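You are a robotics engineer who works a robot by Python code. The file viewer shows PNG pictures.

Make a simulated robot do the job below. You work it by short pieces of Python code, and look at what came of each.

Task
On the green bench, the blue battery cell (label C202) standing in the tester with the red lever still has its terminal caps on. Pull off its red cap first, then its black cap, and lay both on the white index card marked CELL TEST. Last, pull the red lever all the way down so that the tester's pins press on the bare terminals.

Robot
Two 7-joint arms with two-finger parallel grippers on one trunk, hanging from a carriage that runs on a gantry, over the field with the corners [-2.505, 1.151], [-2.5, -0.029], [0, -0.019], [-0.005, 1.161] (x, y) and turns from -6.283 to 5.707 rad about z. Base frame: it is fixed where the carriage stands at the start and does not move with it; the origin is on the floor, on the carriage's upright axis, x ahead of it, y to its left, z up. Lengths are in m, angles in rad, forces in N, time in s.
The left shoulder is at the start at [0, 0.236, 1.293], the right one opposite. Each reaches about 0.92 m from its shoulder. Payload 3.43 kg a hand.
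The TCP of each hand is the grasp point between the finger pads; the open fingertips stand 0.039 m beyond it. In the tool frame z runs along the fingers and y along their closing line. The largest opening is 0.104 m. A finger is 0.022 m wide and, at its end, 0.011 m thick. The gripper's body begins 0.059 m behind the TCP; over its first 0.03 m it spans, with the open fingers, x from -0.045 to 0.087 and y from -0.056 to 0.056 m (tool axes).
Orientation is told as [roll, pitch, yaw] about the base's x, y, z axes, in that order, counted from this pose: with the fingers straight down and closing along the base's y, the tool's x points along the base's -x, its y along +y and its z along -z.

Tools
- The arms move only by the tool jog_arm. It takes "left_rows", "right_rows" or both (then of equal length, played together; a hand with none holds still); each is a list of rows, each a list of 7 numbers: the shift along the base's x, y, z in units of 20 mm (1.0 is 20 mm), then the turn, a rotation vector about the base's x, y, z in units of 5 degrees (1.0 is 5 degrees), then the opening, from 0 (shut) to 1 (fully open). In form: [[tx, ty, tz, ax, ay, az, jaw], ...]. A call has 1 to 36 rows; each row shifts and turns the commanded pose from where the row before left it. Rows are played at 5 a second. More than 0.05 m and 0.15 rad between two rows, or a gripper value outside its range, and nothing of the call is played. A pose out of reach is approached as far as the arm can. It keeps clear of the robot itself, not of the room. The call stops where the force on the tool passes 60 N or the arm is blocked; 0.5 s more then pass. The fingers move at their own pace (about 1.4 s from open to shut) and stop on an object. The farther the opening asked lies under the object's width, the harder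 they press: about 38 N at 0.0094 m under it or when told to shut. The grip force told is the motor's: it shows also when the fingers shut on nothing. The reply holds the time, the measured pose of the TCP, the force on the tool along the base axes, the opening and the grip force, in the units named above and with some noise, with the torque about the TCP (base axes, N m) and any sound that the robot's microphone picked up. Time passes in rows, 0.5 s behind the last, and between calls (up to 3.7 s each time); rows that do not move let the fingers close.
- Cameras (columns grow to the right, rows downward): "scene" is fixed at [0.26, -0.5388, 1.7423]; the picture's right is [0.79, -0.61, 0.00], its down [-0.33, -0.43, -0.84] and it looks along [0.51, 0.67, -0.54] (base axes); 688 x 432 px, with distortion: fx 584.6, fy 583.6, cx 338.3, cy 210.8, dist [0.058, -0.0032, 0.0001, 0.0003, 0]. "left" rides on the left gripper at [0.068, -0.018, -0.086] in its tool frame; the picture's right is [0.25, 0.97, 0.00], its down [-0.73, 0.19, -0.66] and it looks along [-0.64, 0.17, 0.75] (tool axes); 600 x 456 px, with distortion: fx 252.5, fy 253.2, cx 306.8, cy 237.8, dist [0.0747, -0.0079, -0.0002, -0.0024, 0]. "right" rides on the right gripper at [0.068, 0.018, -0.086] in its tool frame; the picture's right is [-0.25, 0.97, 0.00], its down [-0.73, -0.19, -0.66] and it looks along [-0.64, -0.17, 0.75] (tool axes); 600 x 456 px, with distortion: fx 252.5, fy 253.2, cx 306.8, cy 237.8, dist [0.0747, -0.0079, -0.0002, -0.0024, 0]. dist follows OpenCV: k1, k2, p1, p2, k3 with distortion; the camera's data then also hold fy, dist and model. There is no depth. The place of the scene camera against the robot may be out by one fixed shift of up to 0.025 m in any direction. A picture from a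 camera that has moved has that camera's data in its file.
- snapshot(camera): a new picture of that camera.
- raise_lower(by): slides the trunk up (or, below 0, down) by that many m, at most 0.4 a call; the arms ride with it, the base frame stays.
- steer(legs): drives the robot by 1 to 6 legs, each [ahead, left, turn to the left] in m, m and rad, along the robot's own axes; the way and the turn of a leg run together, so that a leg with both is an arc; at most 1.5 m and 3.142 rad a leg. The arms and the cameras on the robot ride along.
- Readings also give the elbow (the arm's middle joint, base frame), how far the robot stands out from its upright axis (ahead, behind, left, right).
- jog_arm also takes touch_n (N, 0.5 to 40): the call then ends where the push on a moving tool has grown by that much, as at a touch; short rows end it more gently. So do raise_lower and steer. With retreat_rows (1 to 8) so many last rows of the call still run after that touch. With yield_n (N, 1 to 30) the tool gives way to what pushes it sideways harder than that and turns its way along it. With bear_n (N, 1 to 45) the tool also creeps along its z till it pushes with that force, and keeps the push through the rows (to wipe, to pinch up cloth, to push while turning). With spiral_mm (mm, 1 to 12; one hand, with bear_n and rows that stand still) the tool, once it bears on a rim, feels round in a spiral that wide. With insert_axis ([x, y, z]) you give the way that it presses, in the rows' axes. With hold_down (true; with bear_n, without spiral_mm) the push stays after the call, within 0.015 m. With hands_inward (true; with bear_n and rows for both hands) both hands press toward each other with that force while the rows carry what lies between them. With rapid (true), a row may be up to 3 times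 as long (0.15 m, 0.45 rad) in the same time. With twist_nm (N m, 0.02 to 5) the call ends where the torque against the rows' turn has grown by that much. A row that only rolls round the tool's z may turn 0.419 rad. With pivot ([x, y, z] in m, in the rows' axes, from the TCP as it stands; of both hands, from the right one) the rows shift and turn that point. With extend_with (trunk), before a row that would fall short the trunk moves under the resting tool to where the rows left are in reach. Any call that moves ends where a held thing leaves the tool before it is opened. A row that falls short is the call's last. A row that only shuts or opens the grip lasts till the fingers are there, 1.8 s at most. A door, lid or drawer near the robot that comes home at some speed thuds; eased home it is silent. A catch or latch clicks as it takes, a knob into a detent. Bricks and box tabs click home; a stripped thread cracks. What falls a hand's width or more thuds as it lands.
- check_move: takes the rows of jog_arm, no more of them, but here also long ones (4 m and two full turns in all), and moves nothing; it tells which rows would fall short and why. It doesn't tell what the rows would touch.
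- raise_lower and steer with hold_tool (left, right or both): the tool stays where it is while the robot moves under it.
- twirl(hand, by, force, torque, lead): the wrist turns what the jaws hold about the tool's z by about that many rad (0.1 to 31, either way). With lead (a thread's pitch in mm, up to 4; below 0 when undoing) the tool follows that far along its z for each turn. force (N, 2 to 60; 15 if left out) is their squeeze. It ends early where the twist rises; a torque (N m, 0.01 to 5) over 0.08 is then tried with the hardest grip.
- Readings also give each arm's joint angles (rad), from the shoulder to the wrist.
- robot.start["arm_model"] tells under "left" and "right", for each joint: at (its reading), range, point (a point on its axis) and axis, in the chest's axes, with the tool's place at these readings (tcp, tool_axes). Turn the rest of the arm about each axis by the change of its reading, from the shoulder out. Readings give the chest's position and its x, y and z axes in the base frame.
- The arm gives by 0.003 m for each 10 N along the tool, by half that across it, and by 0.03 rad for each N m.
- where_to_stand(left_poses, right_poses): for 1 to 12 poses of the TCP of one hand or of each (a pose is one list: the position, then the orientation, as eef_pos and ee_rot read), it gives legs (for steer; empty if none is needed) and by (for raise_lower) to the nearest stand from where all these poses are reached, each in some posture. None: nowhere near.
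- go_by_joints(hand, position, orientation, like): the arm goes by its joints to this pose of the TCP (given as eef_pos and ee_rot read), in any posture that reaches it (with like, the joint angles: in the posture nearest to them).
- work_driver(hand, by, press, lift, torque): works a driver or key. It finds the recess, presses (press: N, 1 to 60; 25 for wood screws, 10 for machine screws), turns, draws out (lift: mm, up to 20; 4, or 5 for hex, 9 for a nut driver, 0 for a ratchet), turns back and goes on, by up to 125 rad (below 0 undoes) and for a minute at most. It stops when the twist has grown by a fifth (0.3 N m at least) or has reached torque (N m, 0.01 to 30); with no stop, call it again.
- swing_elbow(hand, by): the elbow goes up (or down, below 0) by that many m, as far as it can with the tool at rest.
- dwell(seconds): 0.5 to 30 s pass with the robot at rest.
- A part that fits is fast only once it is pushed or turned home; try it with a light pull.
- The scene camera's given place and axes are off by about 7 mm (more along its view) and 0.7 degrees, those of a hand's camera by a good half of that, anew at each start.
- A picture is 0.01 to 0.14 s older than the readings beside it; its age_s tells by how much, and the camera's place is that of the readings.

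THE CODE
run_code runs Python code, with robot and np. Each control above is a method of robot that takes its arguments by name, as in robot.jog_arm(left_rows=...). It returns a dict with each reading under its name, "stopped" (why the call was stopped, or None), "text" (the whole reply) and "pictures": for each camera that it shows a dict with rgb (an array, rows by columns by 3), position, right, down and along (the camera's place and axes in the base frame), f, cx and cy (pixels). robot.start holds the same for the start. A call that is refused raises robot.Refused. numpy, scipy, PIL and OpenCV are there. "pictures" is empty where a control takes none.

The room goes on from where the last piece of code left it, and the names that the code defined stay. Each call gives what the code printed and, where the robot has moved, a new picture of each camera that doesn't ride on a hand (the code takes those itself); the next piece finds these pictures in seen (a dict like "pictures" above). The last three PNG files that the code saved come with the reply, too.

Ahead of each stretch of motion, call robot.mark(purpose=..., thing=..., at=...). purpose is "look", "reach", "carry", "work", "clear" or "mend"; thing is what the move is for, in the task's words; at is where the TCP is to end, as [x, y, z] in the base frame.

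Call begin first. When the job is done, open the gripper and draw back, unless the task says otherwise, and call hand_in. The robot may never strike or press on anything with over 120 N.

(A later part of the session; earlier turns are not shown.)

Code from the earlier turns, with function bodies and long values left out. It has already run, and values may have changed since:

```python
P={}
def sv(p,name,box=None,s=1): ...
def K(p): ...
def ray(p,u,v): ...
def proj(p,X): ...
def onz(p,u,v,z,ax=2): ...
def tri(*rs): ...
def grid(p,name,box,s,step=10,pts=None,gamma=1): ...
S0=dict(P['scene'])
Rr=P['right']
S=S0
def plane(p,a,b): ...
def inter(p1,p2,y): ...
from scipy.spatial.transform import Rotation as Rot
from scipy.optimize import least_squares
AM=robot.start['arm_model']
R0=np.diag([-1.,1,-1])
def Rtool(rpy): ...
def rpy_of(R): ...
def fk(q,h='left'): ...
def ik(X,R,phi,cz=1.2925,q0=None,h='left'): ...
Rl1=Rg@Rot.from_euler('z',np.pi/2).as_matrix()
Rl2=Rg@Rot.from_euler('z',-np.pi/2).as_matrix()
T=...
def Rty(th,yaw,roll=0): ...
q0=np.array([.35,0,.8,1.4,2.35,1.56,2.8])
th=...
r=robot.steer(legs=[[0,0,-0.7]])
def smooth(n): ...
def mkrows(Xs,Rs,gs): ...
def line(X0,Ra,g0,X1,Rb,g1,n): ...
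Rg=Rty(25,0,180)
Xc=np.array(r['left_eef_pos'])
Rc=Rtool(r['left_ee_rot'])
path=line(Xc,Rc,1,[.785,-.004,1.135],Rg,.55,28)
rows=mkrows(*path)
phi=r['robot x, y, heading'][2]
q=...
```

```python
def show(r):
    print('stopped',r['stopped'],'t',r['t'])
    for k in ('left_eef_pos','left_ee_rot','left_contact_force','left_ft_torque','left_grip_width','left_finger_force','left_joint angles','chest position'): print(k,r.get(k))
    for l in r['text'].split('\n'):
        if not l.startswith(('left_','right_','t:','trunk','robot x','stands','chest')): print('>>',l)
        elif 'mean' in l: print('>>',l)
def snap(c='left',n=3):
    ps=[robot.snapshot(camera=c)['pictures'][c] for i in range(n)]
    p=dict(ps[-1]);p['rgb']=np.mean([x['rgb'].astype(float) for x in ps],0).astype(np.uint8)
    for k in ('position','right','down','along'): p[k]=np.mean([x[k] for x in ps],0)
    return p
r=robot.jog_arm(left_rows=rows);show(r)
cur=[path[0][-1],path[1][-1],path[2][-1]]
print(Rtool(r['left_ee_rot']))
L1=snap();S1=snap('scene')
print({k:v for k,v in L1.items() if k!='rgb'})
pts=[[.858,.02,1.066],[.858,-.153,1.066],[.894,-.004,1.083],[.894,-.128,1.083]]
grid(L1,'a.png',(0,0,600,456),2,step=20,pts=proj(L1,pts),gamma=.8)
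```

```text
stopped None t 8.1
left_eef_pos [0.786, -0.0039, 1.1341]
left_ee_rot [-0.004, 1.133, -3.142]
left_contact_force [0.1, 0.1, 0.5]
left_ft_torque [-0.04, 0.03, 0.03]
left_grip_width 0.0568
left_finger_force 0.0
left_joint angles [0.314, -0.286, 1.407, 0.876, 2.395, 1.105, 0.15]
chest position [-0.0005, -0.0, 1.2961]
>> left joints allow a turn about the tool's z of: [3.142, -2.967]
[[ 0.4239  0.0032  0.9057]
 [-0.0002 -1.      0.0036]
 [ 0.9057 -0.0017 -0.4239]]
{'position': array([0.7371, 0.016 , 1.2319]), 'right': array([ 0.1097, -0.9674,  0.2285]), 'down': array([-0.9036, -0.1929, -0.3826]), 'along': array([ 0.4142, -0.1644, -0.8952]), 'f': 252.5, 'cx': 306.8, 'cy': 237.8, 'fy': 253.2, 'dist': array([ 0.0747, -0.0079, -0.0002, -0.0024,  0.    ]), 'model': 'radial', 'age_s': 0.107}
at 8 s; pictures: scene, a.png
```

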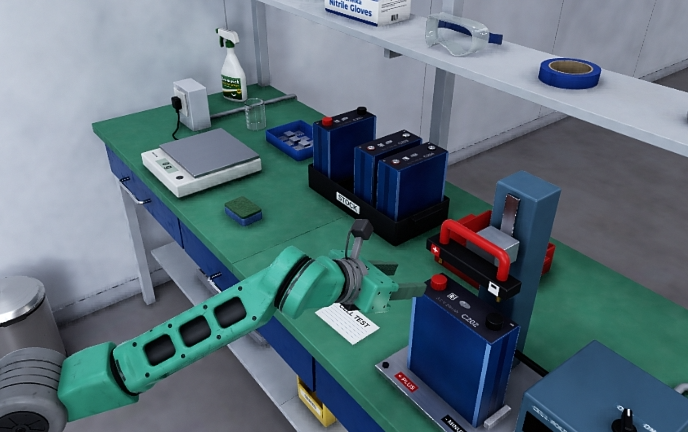

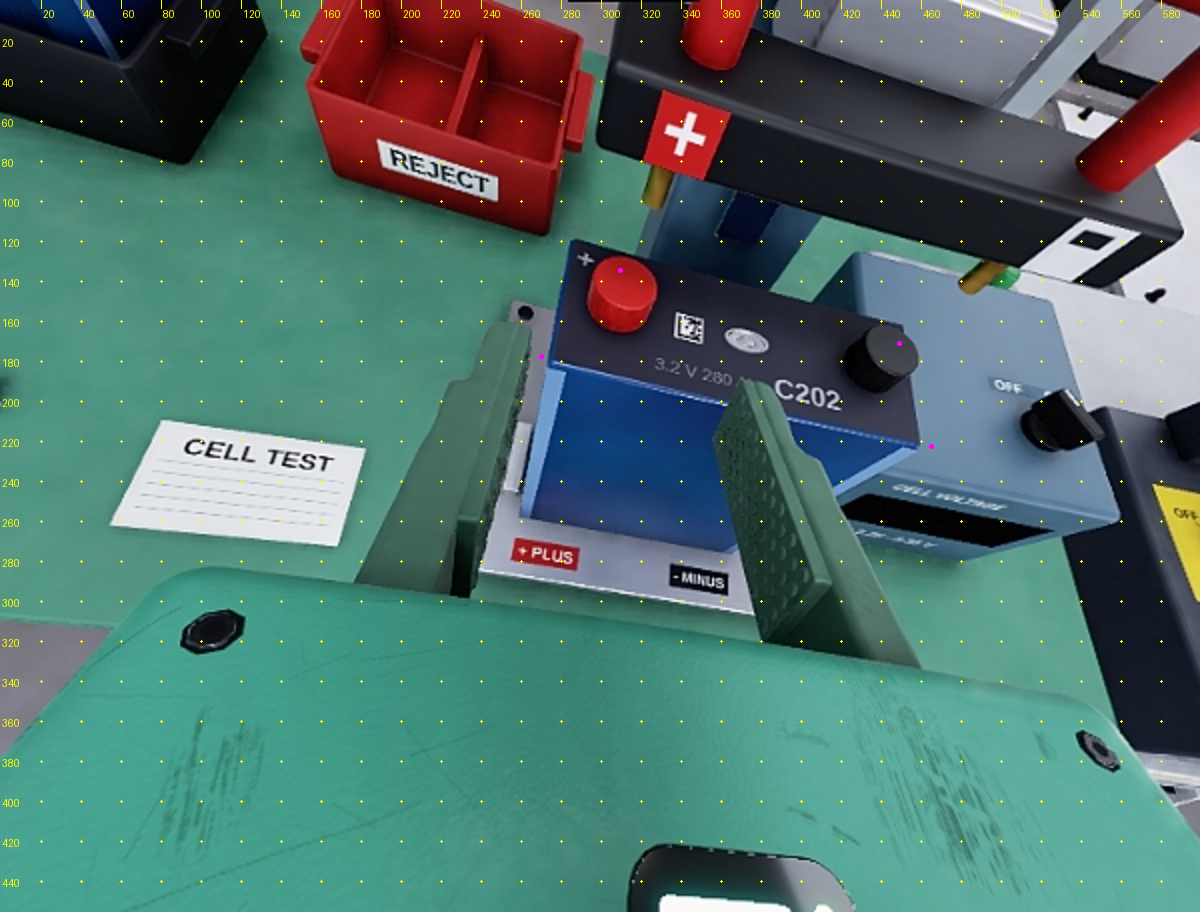

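```python
grid(L1,'a.png',(240,20,400,200),7,gamma=.6)
grid(L1,'b.png',(400,70,600,240),6,gamma=.55)
grid(S1,'c.png',(330,205,460,325),9,gamma=.7)
```

```text
at 8 s; pictures: a.png, b.png, c.png
```

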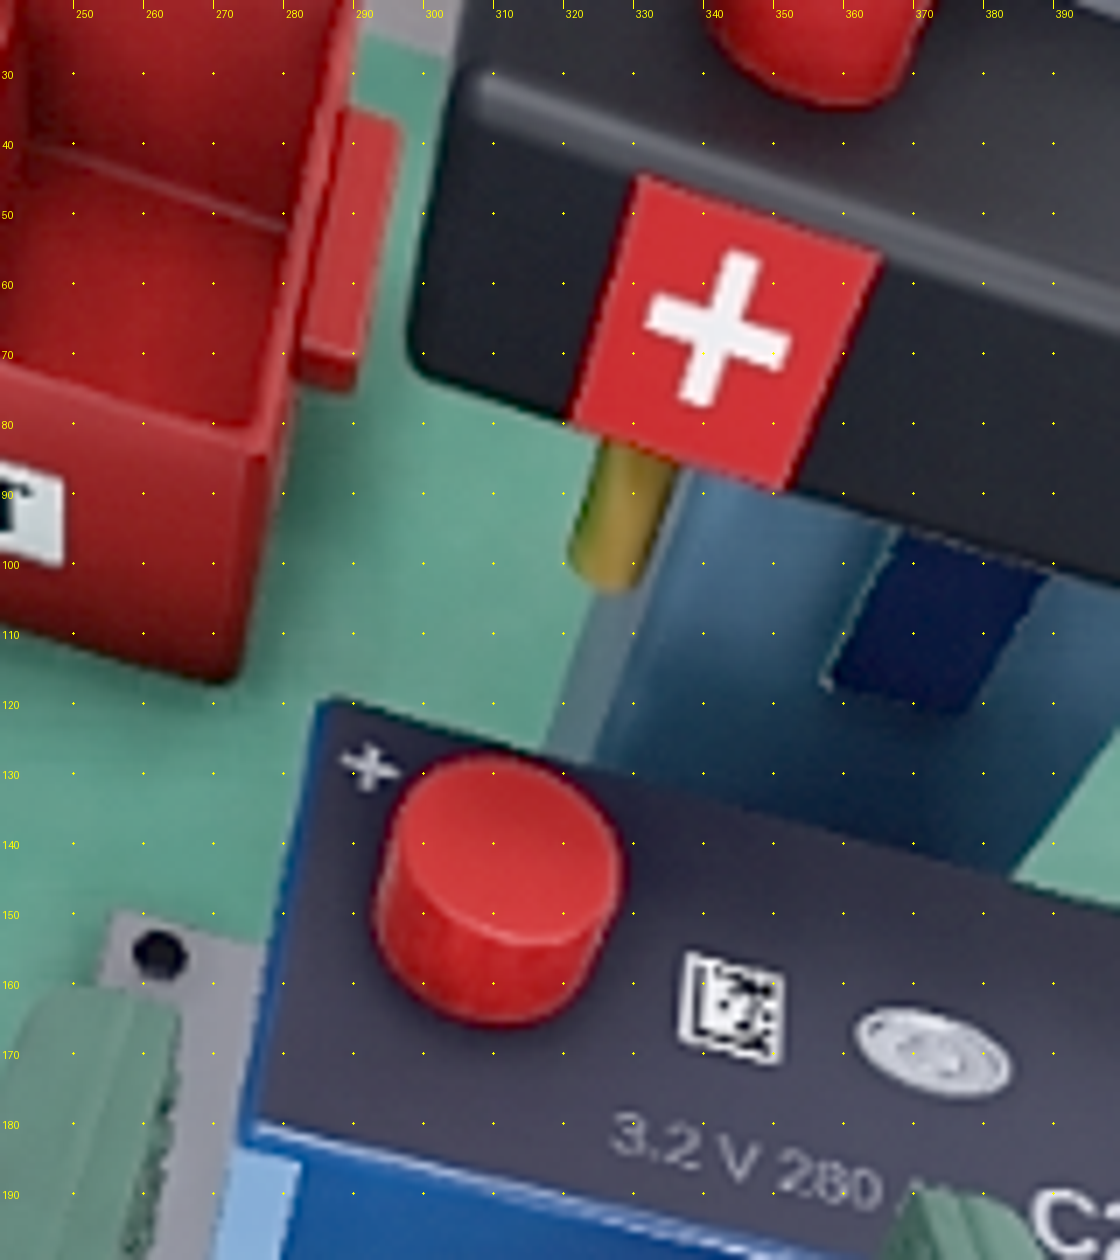

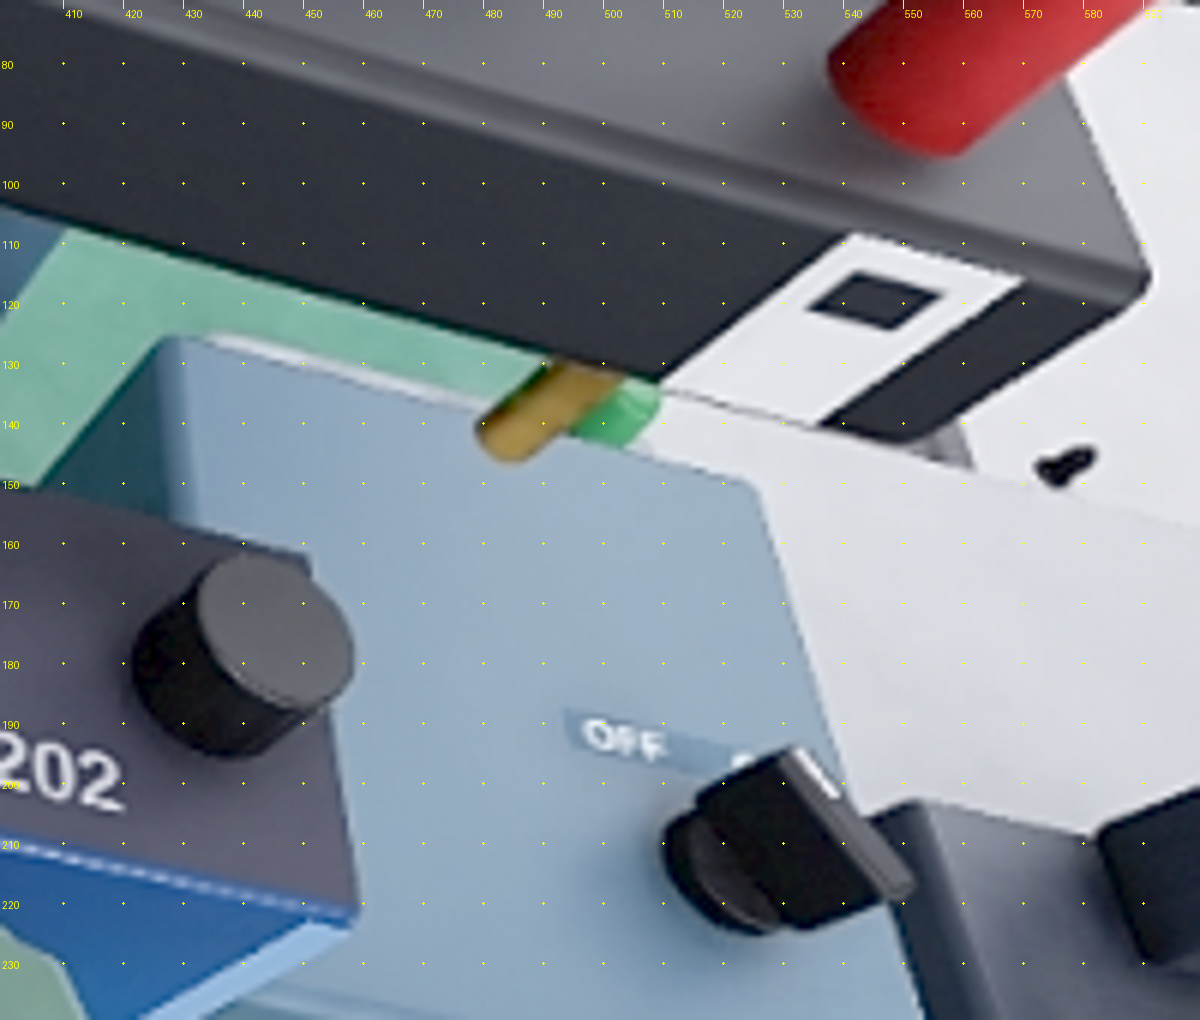

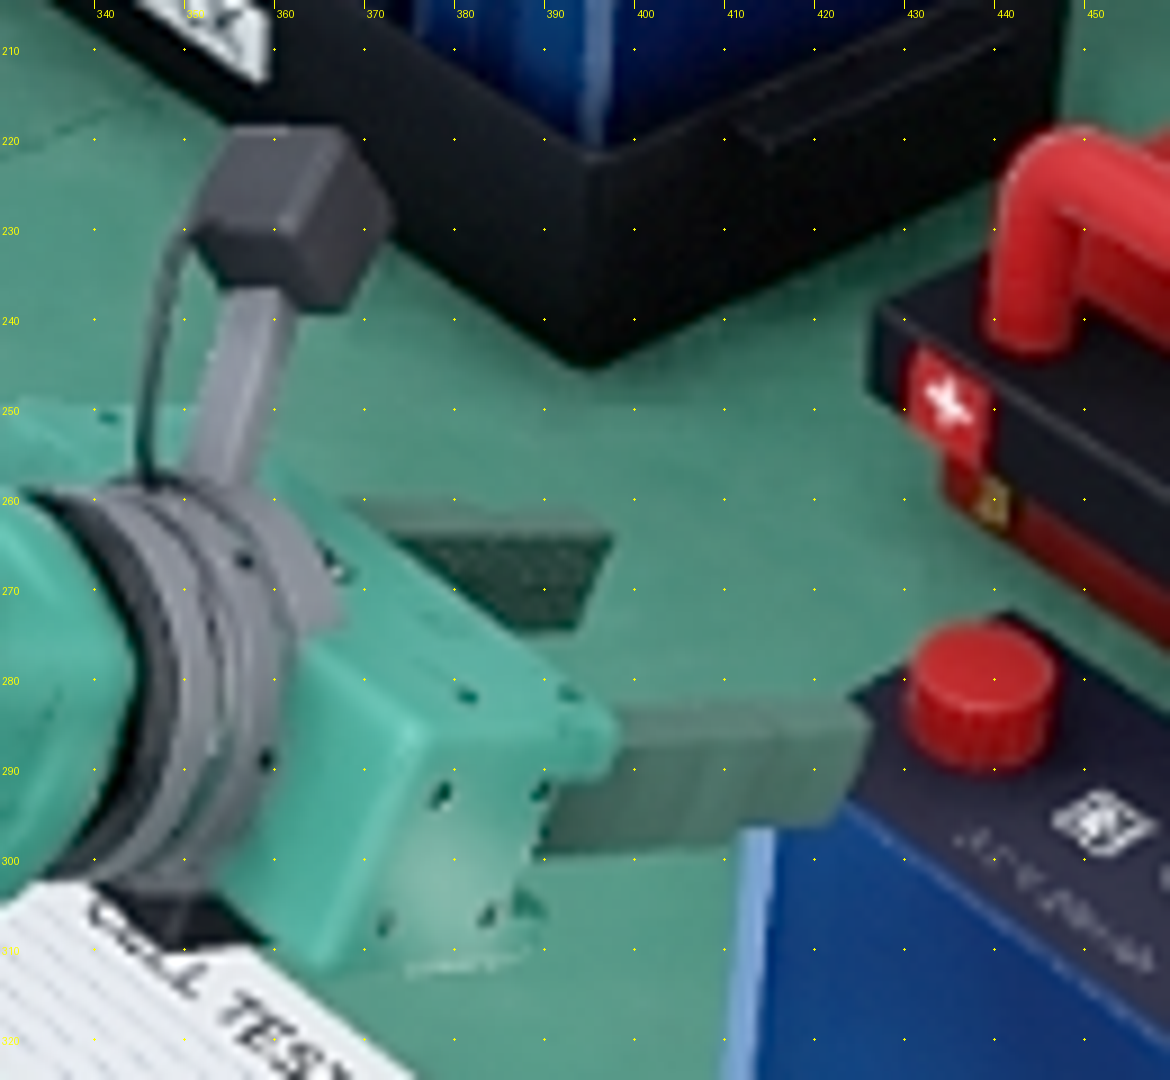

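```python
grid(L1,'a.png',(210,145,430,330),5.5,gamma=.6)
grid(L1,'b.png',(40,190,200,290),7,gamma=.9)
grid(P['left'],'c.png',(140,130,260,280),7,gamma=.6)
```

```text
at 8 s; pictures: a.png, b.png, c.png
```

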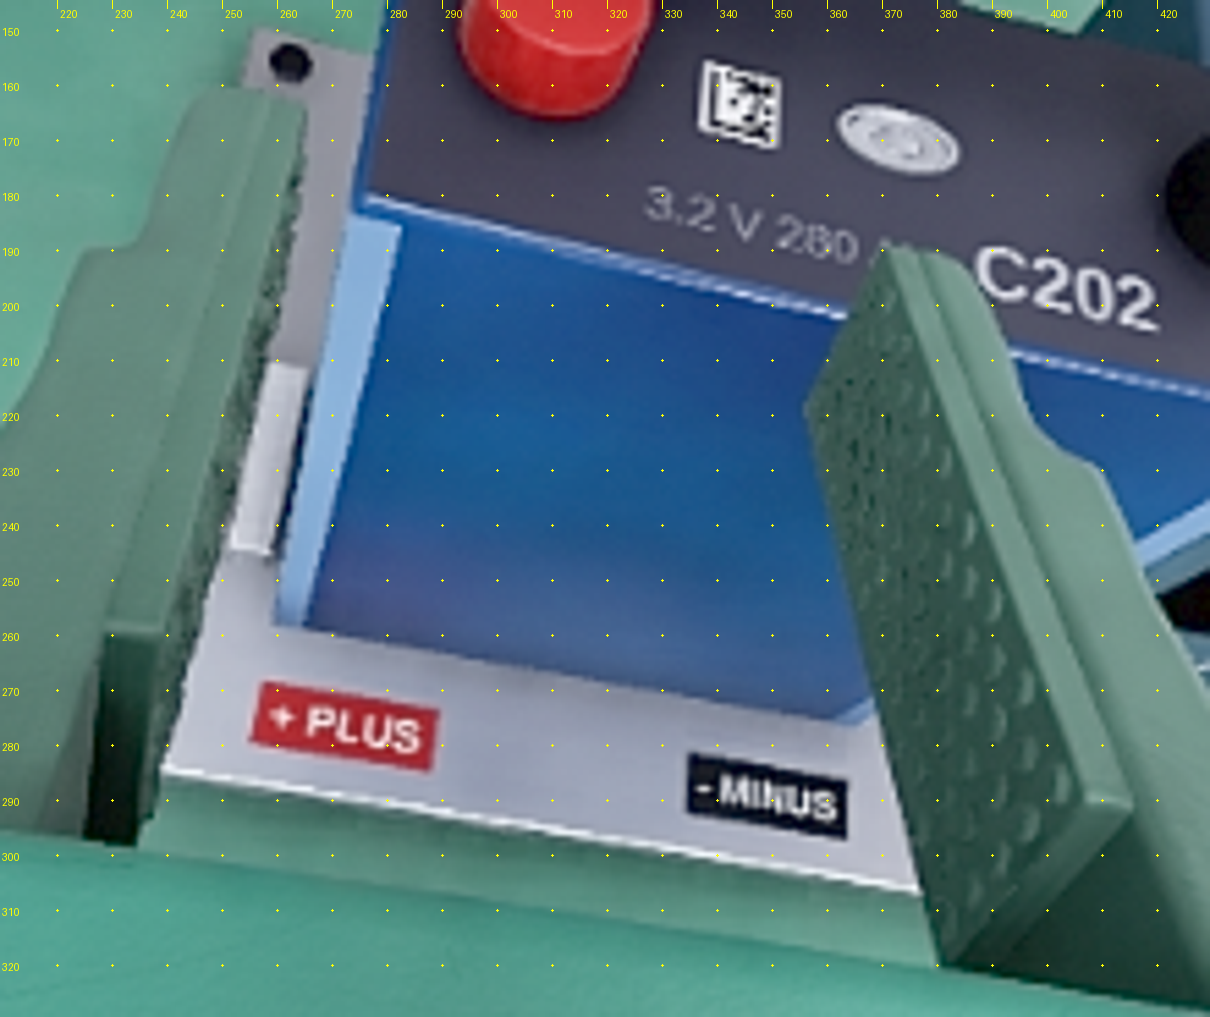

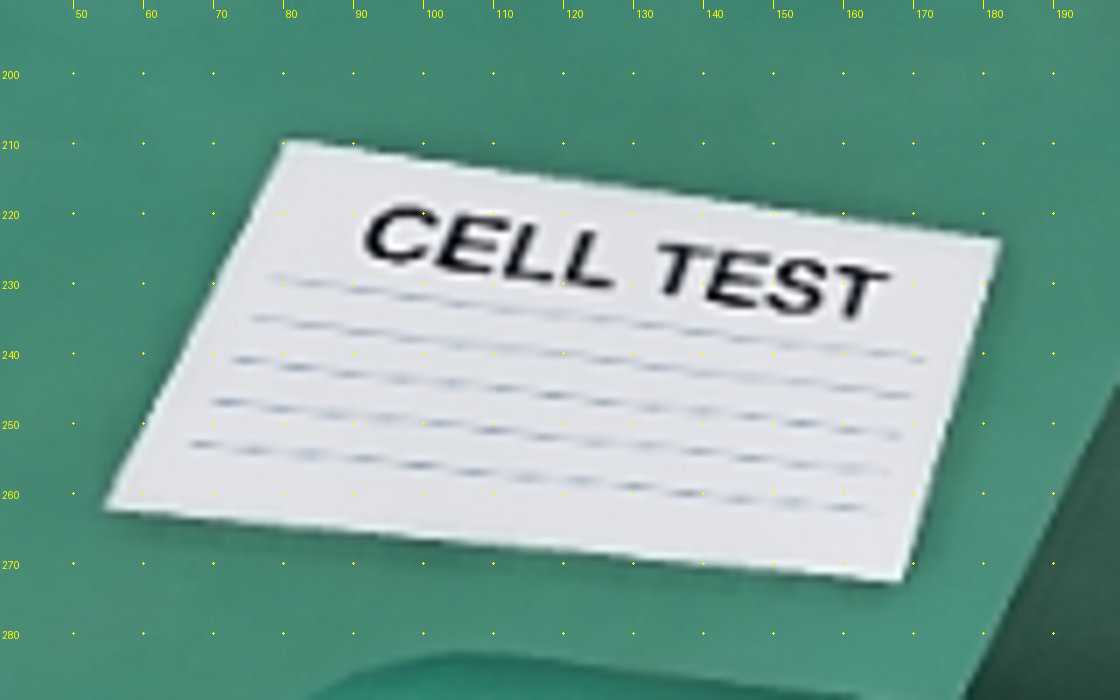

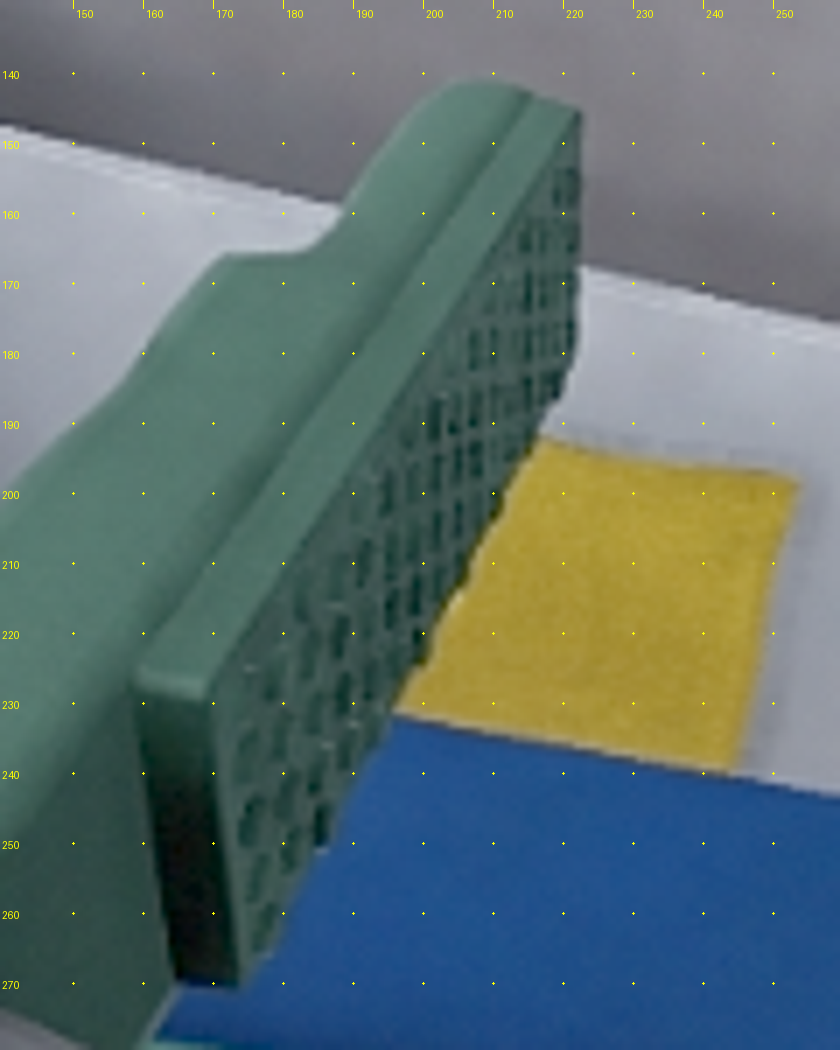

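```python
CT=np.array([.068,-.018,-.086])
# camera axes in tool axes
Ra=Rtool(robot.start['left_ee_rot']);L0=P['left']
Rb=Rtool([-0.004,1.133,-3.142])
M=(Ra.T@np.array([L0['right'],L0['down'],L0['along']]).T+Rb.T@np.array([L1['right'],L1['down'],L1['along']]).T)/2
CR=Rot.from_matrix(M).as_matrix()
def toolpose(p):
    R=Rot.from_matrix(np.array([p['right'],p['down'],p['along']]).T).as_matrix()@CR.T
    return p['position']-R@CT,R
print(toolpose(L0)[0],toolpose(L1)[0])
def adj(p,d):
    C=np.array([p['right'],p['down'],p['along']]).T
    q=dict(p);q['position']=p['position']+C@d[:3]
    C=C@Rot.from_rotvec(d[3:6]).as_matrix();q['right'],q['down'],q['along']=C.T
    return q
views={'S':S0,'L0':L0,'L1':L1}
obs={
'red':{'S':(438.6,278.7),'L1':(311.8,140.8)},
'black':{'S':(494.2,317.8),'L1':(445.5,174.5)},
'qr':{'S':(452,295.8),'L1':(344,163.3)},
'vent':{'S':(464.3,304.2),'L1':(372.8,169.7)},
'FL':{'S':(413.7,287.3),'L1':(275,180.3)},
'FR':{'S':(490.5,343.3),'L1':(459.3,221)},
'BL':{'S':(441.7,272.2),'L1':(285.3,118.7)},
'BR':{'S':(519.8,325.5),'L1':(451,161.7)},
'plus':{'S':(434.7,249),'L1':(342,66.7)},
'minus':{'S':(493.2,286),'L1':(545.3,119.5)},
'pinL':{'S':(439.8,262),'L1':(326,100)},
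'pinR':{'S':(497.4,300.3),'L1':(483.5,142.3)},
'c1':{'S':(314.2,312),'L1':(54.3,262.2)},
'c2':{'S':(341,296.8),'L1':(80.2,209.2)},
'c3':{'S':(379.7,327),'L1':(182.6,223.8)},
'c4':{'S':(352.5,344.7),'L1':(168.5,272.7)},
'PLUS':{'S':(399.7,375.3),'L1':(261,274.7)},
'MINUS':{'S':(445.7,418.7),'L1':(337.5,287.8)},
'gap':{'S':(313.3,391),'L0':(282.5,247.5)},
'handle':{'S':(255,309.5),'L0':(391.3,290.5)},
'label':{'S':(309.5,401),'L0':(345,219)},
}
# finger corners: (view seen in, view giving tool pose, sx, y, uv)
fobs=[('L0','L0',1,.052,(403.3,190)),('L0','L0',-1,.052,(387,217.5)),('L0','L0',1,-.052,(222.7,145)),('L0','L0',-1,-.052,(222,180.5)),
('L1','L1',1,.0285,(370,188.5)),('L1','L1',-1,.0285,(355.5,218)),('L1','L1',1,-.0285,(265.7,163)),
('S','L1',1,-.0285,(397.7,264)),('S','L1',-1,-.0285,(393.3,274.5)),('S','L1',1,.0285,(423.5,281.7)),
('S','L0',1,-.063,(170.5,410.5)),('S','L0',-1,-.063,(184,403.5))]
def BA(verbose=True):
    names=list(obs);hv=[v for v in views if v!='S']
    X0=np.array([tri(*[ray(views[v],*uv) for v,uv in obs[n].items()])[0] for n in names])
    def unpack(x):
        V={'S':adj(S0,x[:6])};TP={}
        for i,v in enumerate(hv):
            p=adj(views[v],x[14+6*i:20+6*i]);TP[v]=toolpose(p);V[v]=adj(p,x[6:12])
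        return V,TP,x[14+6*len(hv):].reshape(-1,3)
    def f(x):
        V,TP,X=unpack(x);D=dict(zip(names,X))
        res=[x[:3]/.01,x[3:6]/.01,x[6:9]/.003,x[9:12]/.006,x[12:14]/.0007]
        for i in range(len(hv)): res+=[x[14+6*i:17+6*i]/.0004,x[17+6*i:20+6*i]/.0015]
        for n in names:
            for v,uv in obs[n].items(): res.append((proj(V[v],D[n])[0]-uv)/(.4 if v=='S' else .6))
        for v,tv,sx,y,uv in fobs:
            t,R=TP[tv];res.append((proj(V[v],t+R@[sx*(.011+x[12]),y,.039+x[13]])[0]-uv)/.8)
        for g in (('c1','c2','c3','c4'),('FL','FR','BL','BR','qr','vent'),('red','black'),('PLUS','MINUS')):
            z=np.array([D[k][2] for k in g]);res.append((z-z.mean())/.0005)
        return np.concatenate(res)
    s=least_squares(f,np.r_[np.zeros(14+6*len(hv)),X0.ravel()],loss='soft_l1',x_scale=.001)
    V,TP,X=unpack(s.x);D=dict(zip(names,X))
    C=np.linalg.inv(s.jac.T@s.jac);sd=np.sqrt(np.diag(C))[14+6*len(hv):].reshape(-1,3)
    if verbose:
        print('cost',s.cost,len(s.fun),'max',np.abs(s.fun).max(),s.x[:14])
        for n,e in zip(names,sd): print(n,D[n],e)
    return s.x,V,TP,D
xx,V,TP,D=BA()
```

```text
[0.4406 0.1834 0.9997] [ 0.7863 -0.0017  1.1339]
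cost 48.48388890709549 148 max 8.635736548271282 [ 0.0061 -0.0041  0.0057 -0.0076 -0.0056 -0.0003 -0.0044  0.0001 -0.0076
 -0.0023  0.0012  0.0009 -0.0007  0.    ]
red [ 0.8948 -0.0028  1.0788] [0.0018 0.0008 0.0015]
black [ 0.8947 -0.1277  1.0791] [0.0016 0.0012 0.0014]
qr [ 0.8953 -0.0373  1.0621] [0.0017 0.0009 0.0014]
vent [ 0.8958 -0.0654  1.0623] [0.0017 0.001  0.0015]
FL [0.8596 0.021  1.0619] [0.0016 0.0007 0.0015]
FR [ 0.861  -0.1515  1.0622] [0.0015 0.0012 0.0014]
BL [0.9294 0.0216 1.0617] [0.002  0.001  0.0015]
BR [ 0.931  -0.1529  1.0617] [0.0018 0.0014 0.0014]
plus [ 0.877  -0.0028  1.1511] [0.0019 0.0007 0.0013]
minus [ 0.8765 -0.1275  1.155 ] [0.0015 0.0013 0.0011]
pinL [ 0.8937 -0.0029  1.1174] [0.002  0.0008 0.0015]
pinR [ 0.8948 -0.1276  1.1178] [0.0016 0.0013 0.0012]
c1 [0.8112 0.2681 0.8475] [0.0023 0.0028 0.0036]
c2 [0.8887 0.2727 0.8475] [0.0029 0.0029 0.0036]
c3 [0.8956 0.1445 0.8475] [0.0027 0.0019 0.0036]
c4 [0.8179 0.1399 0.8475] [0.0022 0.0019 0.0035]
PLUS [0.8338 0.0141 0.8575] [0.0018 0.0011 0.0025]
MINUS [ 0.833  -0.1081  0.8574] [0.0017 0.0011 0.0025]
gap [0.7605 0.2075 0.6818] [0.0032 0.0023 0.0048]
handle [0.7596 0.4535 0.7492] [0.0046 0.005  0.0059]
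label [0.9119 0.4593 0.291 ] [0.0098 0.0091 0.0166]
at 8 s; pictures: none, as the robot has not moved
```

```python
for i in range(4):
    r=robot.snapshot(camera='left');p=r['pictures']['left']
    print(r.get('left_eef_pos'),r.get('left_ee_rot'),p['position'],toolpose(p)[0])
print(r['text'])
print(CR,M)
for v,tv,sx,y,uv in fobs:
    t,R=TP[tv];print(v,tv,sx,y,proj(V[v],t+R@[sx*(.011+xx[12]),y,.039+xx[13]])[0]-uv)
```

```text
None None [0.7371 0.016  1.2319] [ 0.7863 -0.0017  1.1339]
None None [0.7371 0.016  1.2319] [ 0.7863 -0.0017  1.1339]
None None [0.7371 0.016  1.2319] [ 0.7863 -0.0017  1.1339]
None None [0.7371 0.016  1.2319] [ 0.7863 -0.0017  1.1339]
taken
[[ 0.2537 -0.729  -0.6358]
 [ 0.9673  0.191   0.1671]
 [-0.0004 -0.6573  0.7536]] [[ 0.2537 -0.729  -0.6357]
 [ 0.9673  0.191   0.167 ]
 [-0.0004 -0.6574  0.7536]]
L0 L0 1 0.052 [0.614  1.3307]
L0 L0 -1 0.052 [0.6157 1.096 ]
L0 L0 1 -0.052 [-0.1308  1.4503]
L0 L0 -1 -0.052 [-0.5981  0.9031]
L1 L1 1 0.0285 [-3.3717 -5.9756]
L1 L1 -1 0.0285 [-2.2641 -6.9086]
L1 L1 1 -0.0285 [ 2.483  -4.7842]
S L1 1 -0.0285 [ 1.6758 -0.3742]
S L1 -1 -0.0285 [ 1.7084 -0.357 ]
S L1 1 0.0285 [-0.4261 -0.8646]
S L0 1 -0.063 [ 0.8667 -0.3995]
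S L0 -1 -0.063 [-0.552   0.0571]
at 8 s; pictures: none, as the robot has not moved
```

```python
OFF=np.array([0,-.0021,0.0002])
def sh(p):
    q=dict(p);q['position']=p['position']+OFF;return q
views={'S':S0,'L0':sh(L0),'L1':sh(L1)}
fobs=[(*o,0) for o in fobs]
fobs+=[('L0','L0',1,-.052,(169.5,229),1),('L0','L0',1,.052,(455.5,282),1),('L0','L0',-1,.052,(425.5,310.5),1),('L0','L0',-1,-.052,(174,271),1),
('L1','L1',1,-.0285,(238,260),1),('L1','L1',1,.0285,(408,290),1),('L1','L1',-1,.0285,(380.5,319.5),1),('L1','L1',-1,-.0285,(234.5,298.5),1)]
def BA(verbose=True):
    names=list(obs);hv=[v for v in views if v!='S'];nh=len(hv)
    X0=np.array([tri(*[ray(views[v],*uv) for v,uv in obs[n].items()])[0] for n in names])
    b=14+7*nh
    def unpack(x):
        V={'S':adj(S0,x[:6])};TP={};Z={}
        for i,v in enumerate(hv):
            p=adj(views[v],x[14+7*i:20+7*i]);TP[v]=toolpose(p);V[v]=adj(p,x[6:12]);Z[v]=.039+x[20+7*i]
        return V,TP,Z,x[b:].reshape(-1,3)
    def fres(x,V,TP,Z):
        o=[]
        for v,tv,sx,y,uv,rear in fobs:
            t,R=TP[tv];o.append(proj(V[v],t+R@[sx*(.011+x[12]),y,Z[tv]-rear*(.05+x[13])])[0]-uv)
        return np.array(o)
    def f(x):
        V,TP,Z,X=unpack(x);D=dict(zip(names,X))
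        res=[x[:3]/.01,x[3:6]/.01,x[6:9]/.003,x[9:12]/.006,x[12:14]/[.0007,.02]]
        for i in range(nh): res+=[x[14+7*i:17+7*i]/.0004,x[17+7*i:20+7*i]/.0015,[x[20+7*i]/(.0007 if i==0 else .02)]]
        for n in names:
            for v,uv in obs[n].items(): res.append((proj(V[v],D[n])[0]-uv)/(.4 if v=='S' else .6))
        res.append(fres(x,V,TP,Z).ravel()/.8)
        for g in (('c1','c2','c3','c4'),('FL','FR','BL','BR','qr','vent'),('red','black'),('PLUS','MINUS')):
            z=np.array([D[k][2] for k in g]);res.append((z-z.mean())/.0005)
        return np.concatenate(res)
    s=least_squares(f,np.r_[np.zeros(b),X0.ravel()],loss='soft_l1',x_scale=.001)
    V,TP,Z,X=unpack(s.x);D=dict(zip(names,X))
    C=np.linalg.inv(s.jac.T@s.jac);sd=np.sqrt(np.diag(C))[b:].reshape(-1,3)
    if verbose:
        print('cost',s.cost,len(s.fun),'max',np.abs(s.fun).max(),s.x[:14],Z)
        print(np.round(fres(s.x,V,TP,Z),1).tolist())
        for n,e in zip(names,sd): print(n,D[n],e)
    return s.x,V,TP,D
xx,V,TP,D=BA()
z=D['red'][2]
print('diam',np.linalg.norm(onz(V['L1'],295.6,137,z)-onz(V['L1'],328.2,145,z)))
```

```text
cost 24.264053290350596 166 max 2.893546902262827 [ 0.0024 -0.0021  0.0092 -0.0071 -0.0033 -0.0043 -0.004   0.0009 -0.0078
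 -0.0029 -0.001   0.0005 -0.0007  0.0182] {'L0': np.float64(0.0390214268106017), 'L1': np.float64(0.030685696165221224)}
[[0.6, -0.1], [0.5, -0.1], [-0.2, -0.1], [-0.6, -0.4], [-0.8, 0.0], [-0.5, -0.2], [0.6, 0.6], [0.2, -0.3], [0.1, -0.1], [-1.8, -0.5], [0.8, -0.3], [-0.5, 0.1], [-0.4, -0.5], [0.2, -0.2], [0.2, 0.5], [0.1, -0.2], [2.3, 0.4], [-2.3, -0.7], [-0.6, 0.9], [0.6, 0.3]]
red [ 0.8913 -0.0044  1.0811] [0.0016 0.0007 0.0013]
black [ 0.8916 -0.1277  1.0812] [0.0015 0.0011 0.0012]
qr [ 0.892  -0.0385  1.0645] [0.0015 0.0008 0.0013]
vent [ 0.8926 -0.0663  1.0647] [0.0015 0.001  0.0013]
FL [0.8566 0.0189 1.0643] [0.0015 0.0007 0.0013]
FR [ 0.8584 -0.1515  1.0643] [0.0013 0.0011 0.0012]
BL [0.9256 0.0197 1.0641] [0.0018 0.0009 0.0013]
BR [ 0.9277 -0.1528  1.0638] [0.0017 0.0012 0.0013]
plus [ 0.8726 -0.0045  1.1532] [0.0017 0.0006 0.0011]
minus [ 0.8734 -0.1274  1.1562] [0.0014 0.0011 0.0009]
pinL [ 0.8894 -0.0046  1.1199] [0.0018 0.0007 0.0014]
pinR [ 0.8917 -0.1276  1.1194] [0.0015 0.0011 0.0011]
c1 [0.8092 0.2646 0.8503] [0.0018 0.0026 0.0033]
c2 [0.8862 0.2692 0.8503] [0.0024 0.0027 0.0033]
c3 [0.8932 0.1419 0.8503] [0.0023 0.0018 0.0033]
c4 [0.816  0.1372 0.8502] [0.0019 0.0018 0.0032]
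PLUS [0.8318 0.0123 0.8606] [0.0016 0.0011 0.0023]
MINUS [ 0.8311 -0.109   0.8606] [0.0015 0.0011 0.0022]
gap [0.7599 0.2045 0.6847] [0.0029 0.0021 0.0045]
handle [0.7584 0.4489 0.7517] [0.0041 0.0047 0.0053]
label [0.9125 0.4551 0.2941] [0.0084 0.008  0.0146]
diam 0.02767481048764138
at 8 s; pictures: none, as the robot has not moved
```

```python
def go(X,R=None,g=None,n=6,**kw):
    global cur
    R=cur[1] if R is None else R;g=cur[2] if g is None else g
    p=line(*cur,X,R,g,n)
    r=robot.jog_arm(left_rows=mkrows(*p),**kw);show(r)
    cur=[np.array(X,float),R,g]
    if r['stopped']: cur=[np.array(r['left_eef_pos']),Rtool(r['left_ee_rot']),g]
    return r
robot.mark(purpose='reach',thing='red cap',at=[0.8795,-0.004,1.0895])
r=go([.848,-.004,1.104],g=.5,n=6)
L2=sh(snap());S2=snap('scene')
print(toolpose(L2))
A2=adj(L2,xx[6:12])
grid(A2,'a.png',(0,0,600,456),2,step=20,pts=proj(A2,[D[k] for k in list(D)[:18]]),gamma=.8)
grid(A2,'b.png',(220,60,440,330),5,gamma=.6)
grid(A2,'c.png',(400,110,600,330),5,gamma=.6)
for k in list(D)[:18]: print(k,proj(A2,D[k])[0].round(1))
```

```text
stopped None t 9.9
left_eef_pos [0.848, -0.0034, 1.1036]
left_ee_rot [0.0, 1.133, -3.136]
left_contact_force [0.8, 0.7, 0.4]
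left_ft_torque [0.03, 0.03, -0.03]
left_grip_width 0.0534
left_finger_force 0.0
left_joint angles [0.36, -0.005, 1.22, 0.674, 2.445, 0.97, 0.204]
chest position [-0.0006, -0.0, 1.2961]
>> left joints allow a turn about the tool's z of: [3.316, -2.793]
(array([ 0.8482, -0.0043,  1.1033]), array([[ 0.4229,  0.004 ,  0.9061],
       [ 0.0013, -1.    ,  0.0039],
       [ 0.9062, -0.0005, -0.4229]]))
red [313.4 180.6]
black [488.3 220.4]
qr [354.4 204.9]
vent [391.  212.3]
FL [263.6 234.5]
FR [506.3 280.1]
BL [279.6 147.1]
BR [488.7 197.1]
plus [363.7  97.1]
minus [683.7 172.3]
pinL [334.1 135.5]
pinR [552.9 188.5]
c1 [ -0.6 310. ]
c2 [ 37.8 241.3]
c3 [162.  254.9]
c4 [142.1 317. ]
PLUS [252.8 315.5]
MINUS [342.1 328.8]
at 10 s; pictures: scene, a.png, b.png, c.png
```

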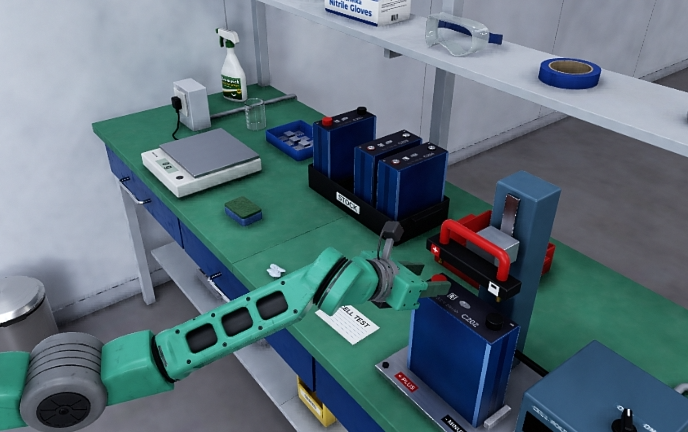

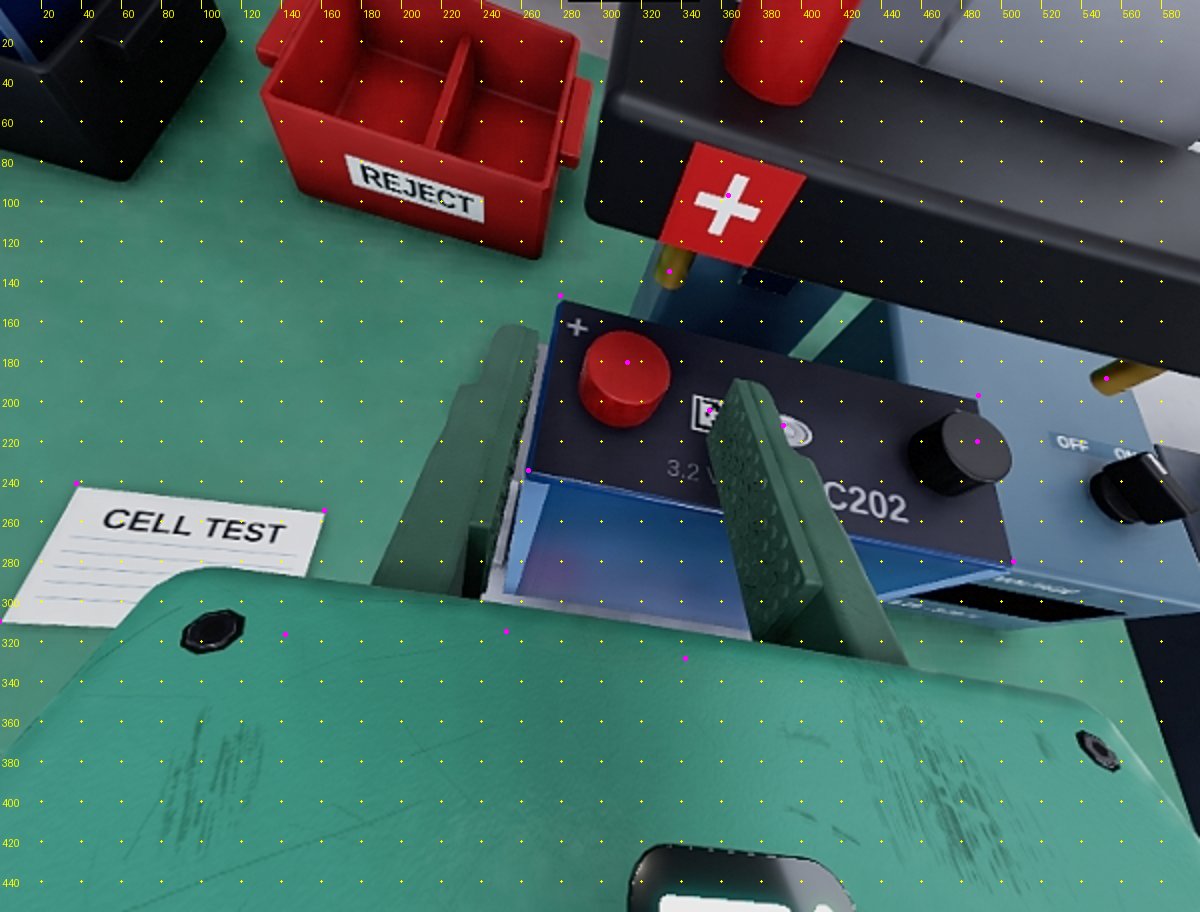

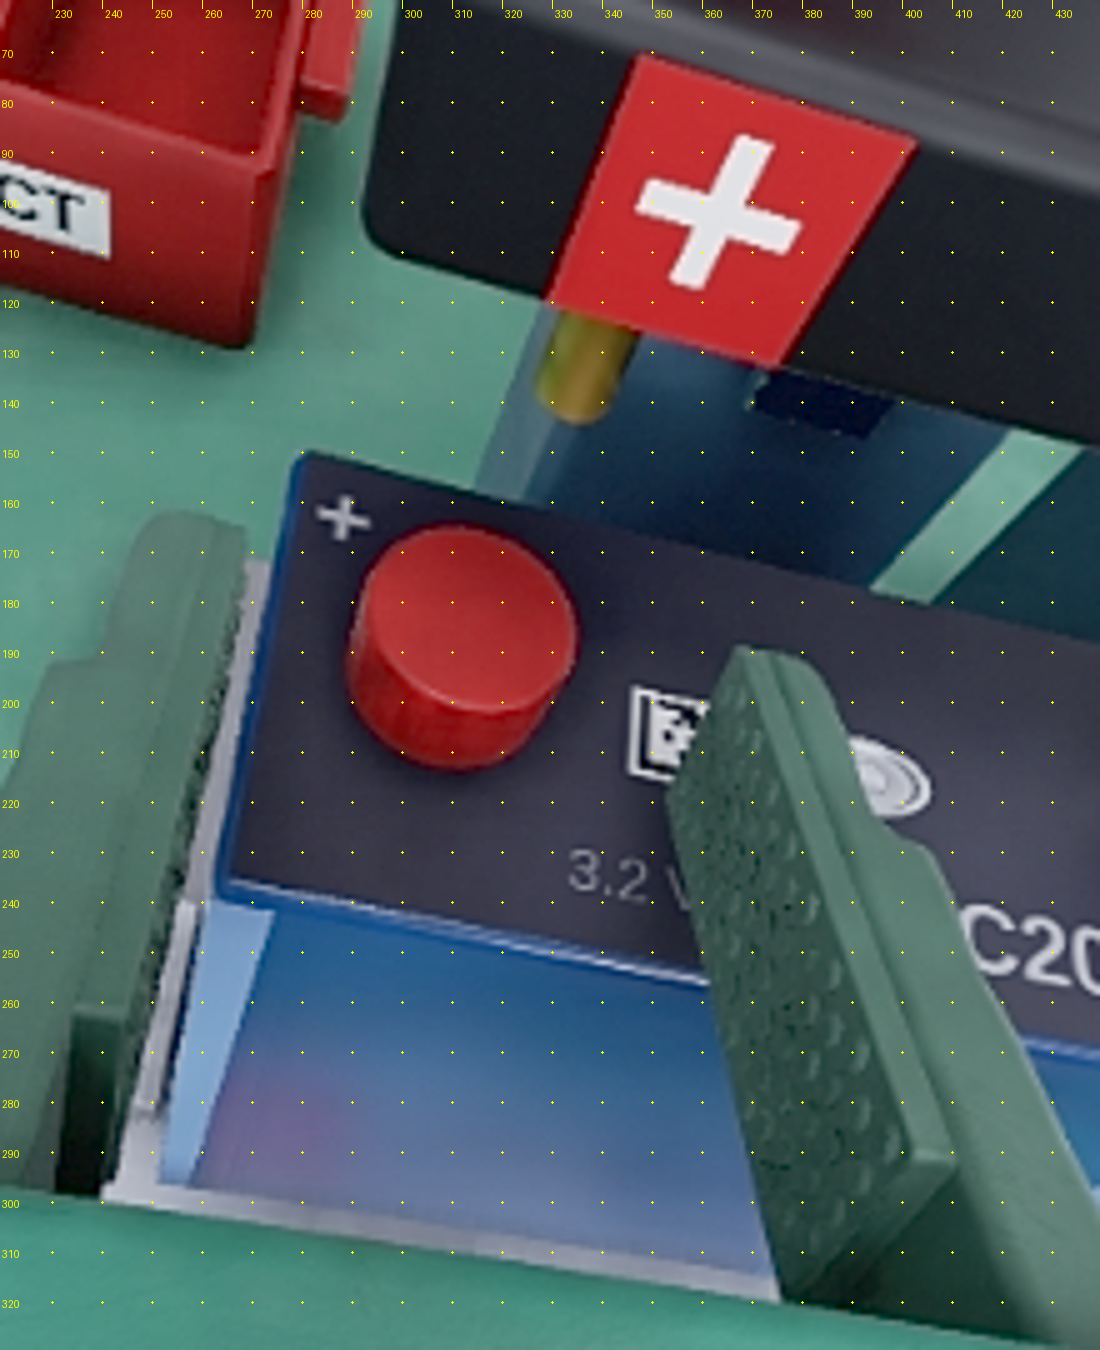

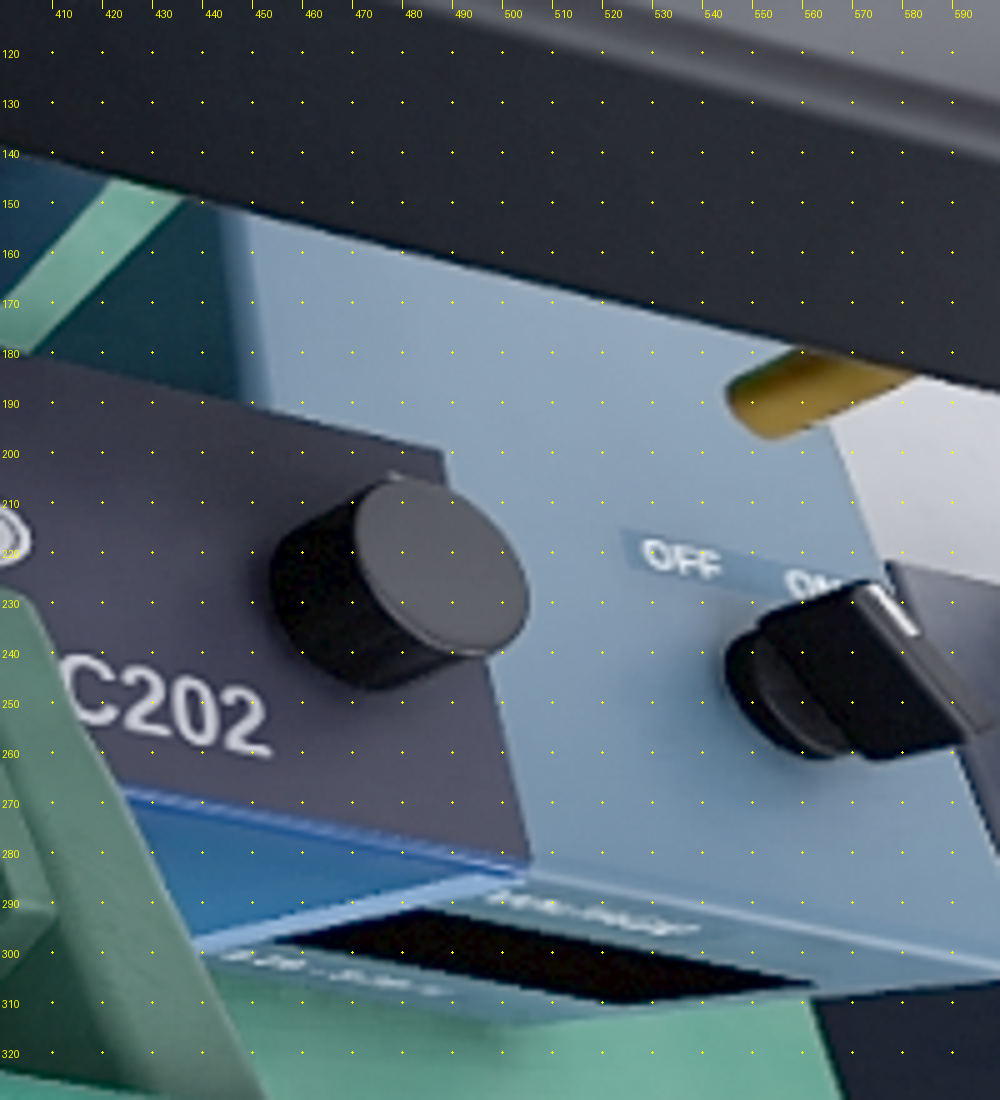

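```python
views['L2']=L2
for k,uv in dict(red=(313.6,182.7),black=(488,223),FL=(263.7,235.3),FR=(506.3,282),BL=(279.5,149),BR=(488.3,199.7),plus=(363.5,102.7),pinL=(334.2,137.7),pinR=(552,191),c2=(37.7,242),c3=(162.3,255.7)).items(): obs[k]['L2']=uv
obs['p+']={'L1':(292.3,128.8),'L2':(288.2,162.8)}
for k,a,b in (('a',(330.8,44.2),(347,70)),('b',(365.7,56),(403,87.5)),('c',(321,80),(328.5,119.5)),('d',(351.7,89.5),(374.8,132.8))): obs['pl'+k]={'L1':a,'L2':b}
fobs+=[('L2','L2',1,.0265,(367,188.5),0),('L2','L2',-1,.0265,(352.7,218.5),0),('L2','L2',1,-.0265,(269.3,164.8),0),('L2','L2',1,-.0265,(244.3,262.5),1),('L2','L2',1,.0265,(402.5,290.5),1),('L2','L2',-1,.0265,(376,319.8),1)]
xx,V,TP,D=BA()
```

```text
cost 34.98779939526024 227 max 2.6732995165253826 [ 0.0026 -0.0007  0.0107 -0.0064 -0.0035 -0.003  -0.0039  0.0006 -0.0074
 -0.0044 -0.002   0.0004 -0.0007  0.0177] {'L0': np.float64(0.03898817509991629), 'L1': np.float64(0.030614392511926238), 'L2': np.float64(0.02990902062035796)}
[[1.0, -0.2], [0.9, -0.1], [-0.4, -0.3], [-0.8, -0.5], [-0.5, 0.1], [-0.2, -0.1], [0.5, 0.6], [0.1, -0.4], [0.1, -0.2], [-1.7, -0.6], [0.7, -0.2], [-0.5, 0.2], [-0.6, -0.8], [0.6, -0.3], [0.5, 0.4], [-0.0, -0.4], [2.1, 0.3], [-2.1, -0.7], [-0.5, 0.9], [0.5, 0.2], [-0.6, -0.1], [-0.4, -0.5], [0.7, 0.4], [2.0, 0.6], [-1.3, -0.5], [-0.3, 1.4]]
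red [ 0.8907 -0.0046  1.0805] [0.0013 0.0005 0.0011]
black [ 0.8907 -0.1276  1.0805] [0.0013 0.0009 0.001 ]
qr [ 0.8913 -0.0385  1.0638] [0.0014 0.0007 0.0012]
vent [ 0.8919 -0.0662  1.064 ] [0.0014 0.0009 0.0012]
FL [0.8567 0.0188 1.0634] [0.0012 0.0005 0.0012]
FR [ 0.8578 -0.1514  1.0637] [0.0011 0.001  0.0011]
BL [0.925  0.0196 1.0633] [0.0015 0.0006 0.0012]
BR [ 0.9266 -0.1526  1.063 ] [0.0014 0.0011 0.0011]
plus [ 0.8717 -0.0047  1.1525] [0.0015 0.0005 0.001 ]
minus [ 0.873  -0.1272  1.1552] [0.0013 0.001  0.0009]
pinL [ 0.8891 -0.0048  1.1193] [0.0017 0.0005 0.0013]
pinR [ 0.8911 -0.1274  1.1185] [0.0013 0.001  0.0009]
c1 [0.8084 0.2638 0.8509] [0.0016 0.0023 0.0029]
c2 [0.8851 0.2686 0.851 ] [0.0019 0.0024 0.0029]
c3 [0.8921 0.1413 0.851 ] [0.0019 0.0015 0.0029]
c4 [0.815  0.1368 0.8509] [0.0016 0.0016 0.0029]
PLUS [0.8309 0.0124 0.8606] [0.0015 0.001  0.0021]
MINUS [ 0.8301 -0.1087  0.8605] [0.0014 0.001  0.0021]
gap [0.7589 0.204  0.686 ] [0.0027 0.0021 0.0043]
handle [0.7576 0.4476 0.7531] [0.0039 0.0045 0.0051]
label [0.9098 0.4522 0.2999] [0.0079 0.0076 0.0138]
p+ [0.9142 0.0121 1.0644] [0.004  0.0006 0.0043]
pla [0.8696 0.0045 1.1617] [0.0041 0.0008 0.0024]
plb [ 0.8731 -0.0144  1.1596] [0.0028 0.001  0.0017]
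plc [0.8725 0.0039 1.1422] [0.0028 0.0006 0.0022]
pld [ 0.8727 -0.0143  1.1419] [0.0025 0.0009 0.0019]
at 10 s; pictures: none, as the robot has not moved
```

```python
r=go([.8797,-.0046,1.0885],g=.42,n=6,touch_n=5)
L3=sh(snap());S3=snap('scene')
A3=adj(L3,xx[6:12])
grid(A3,'a.png',(150,80,500,350),3.4,step=20,pts=proj(A3,[D[k] for k in list(D)[:12]]),gamma=.7)
grid(S3,'b.png',(370,205,520,335),8,gamma=.7)
```

```text
stopped stopped in row 6 (left hand): the force on the tool changed by as much as was asked; the commanded pose now lies on the row's line, as far along as the tool got t 12.3
left_eef_pos [0.879, -0.0039, 1.0884]
left_ee_rot [0.002, 1.132, -3.139]
left_contact_force [0.6, -0.2, 0.9]
left_ft_torque [0.01, 0.0, -0.02]
left_grip_width 0.0442
left_finger_force 0.0
left_joint angles [0.377, 0.145, 1.103, 0.579, 2.461, 0.895, 0.241]
chest position [-0.0004, -0.0, 1.2961]
>> left joints allow a turn about the tool's z of: [3.316, -2.793]
>> stopped in row 6 (left hand): the force on the tool changed by as much as was asked; the commanded pose now lies on the row's line, as far along as the tool got
at 12 s; pictures: scene, a.png, b.png
```

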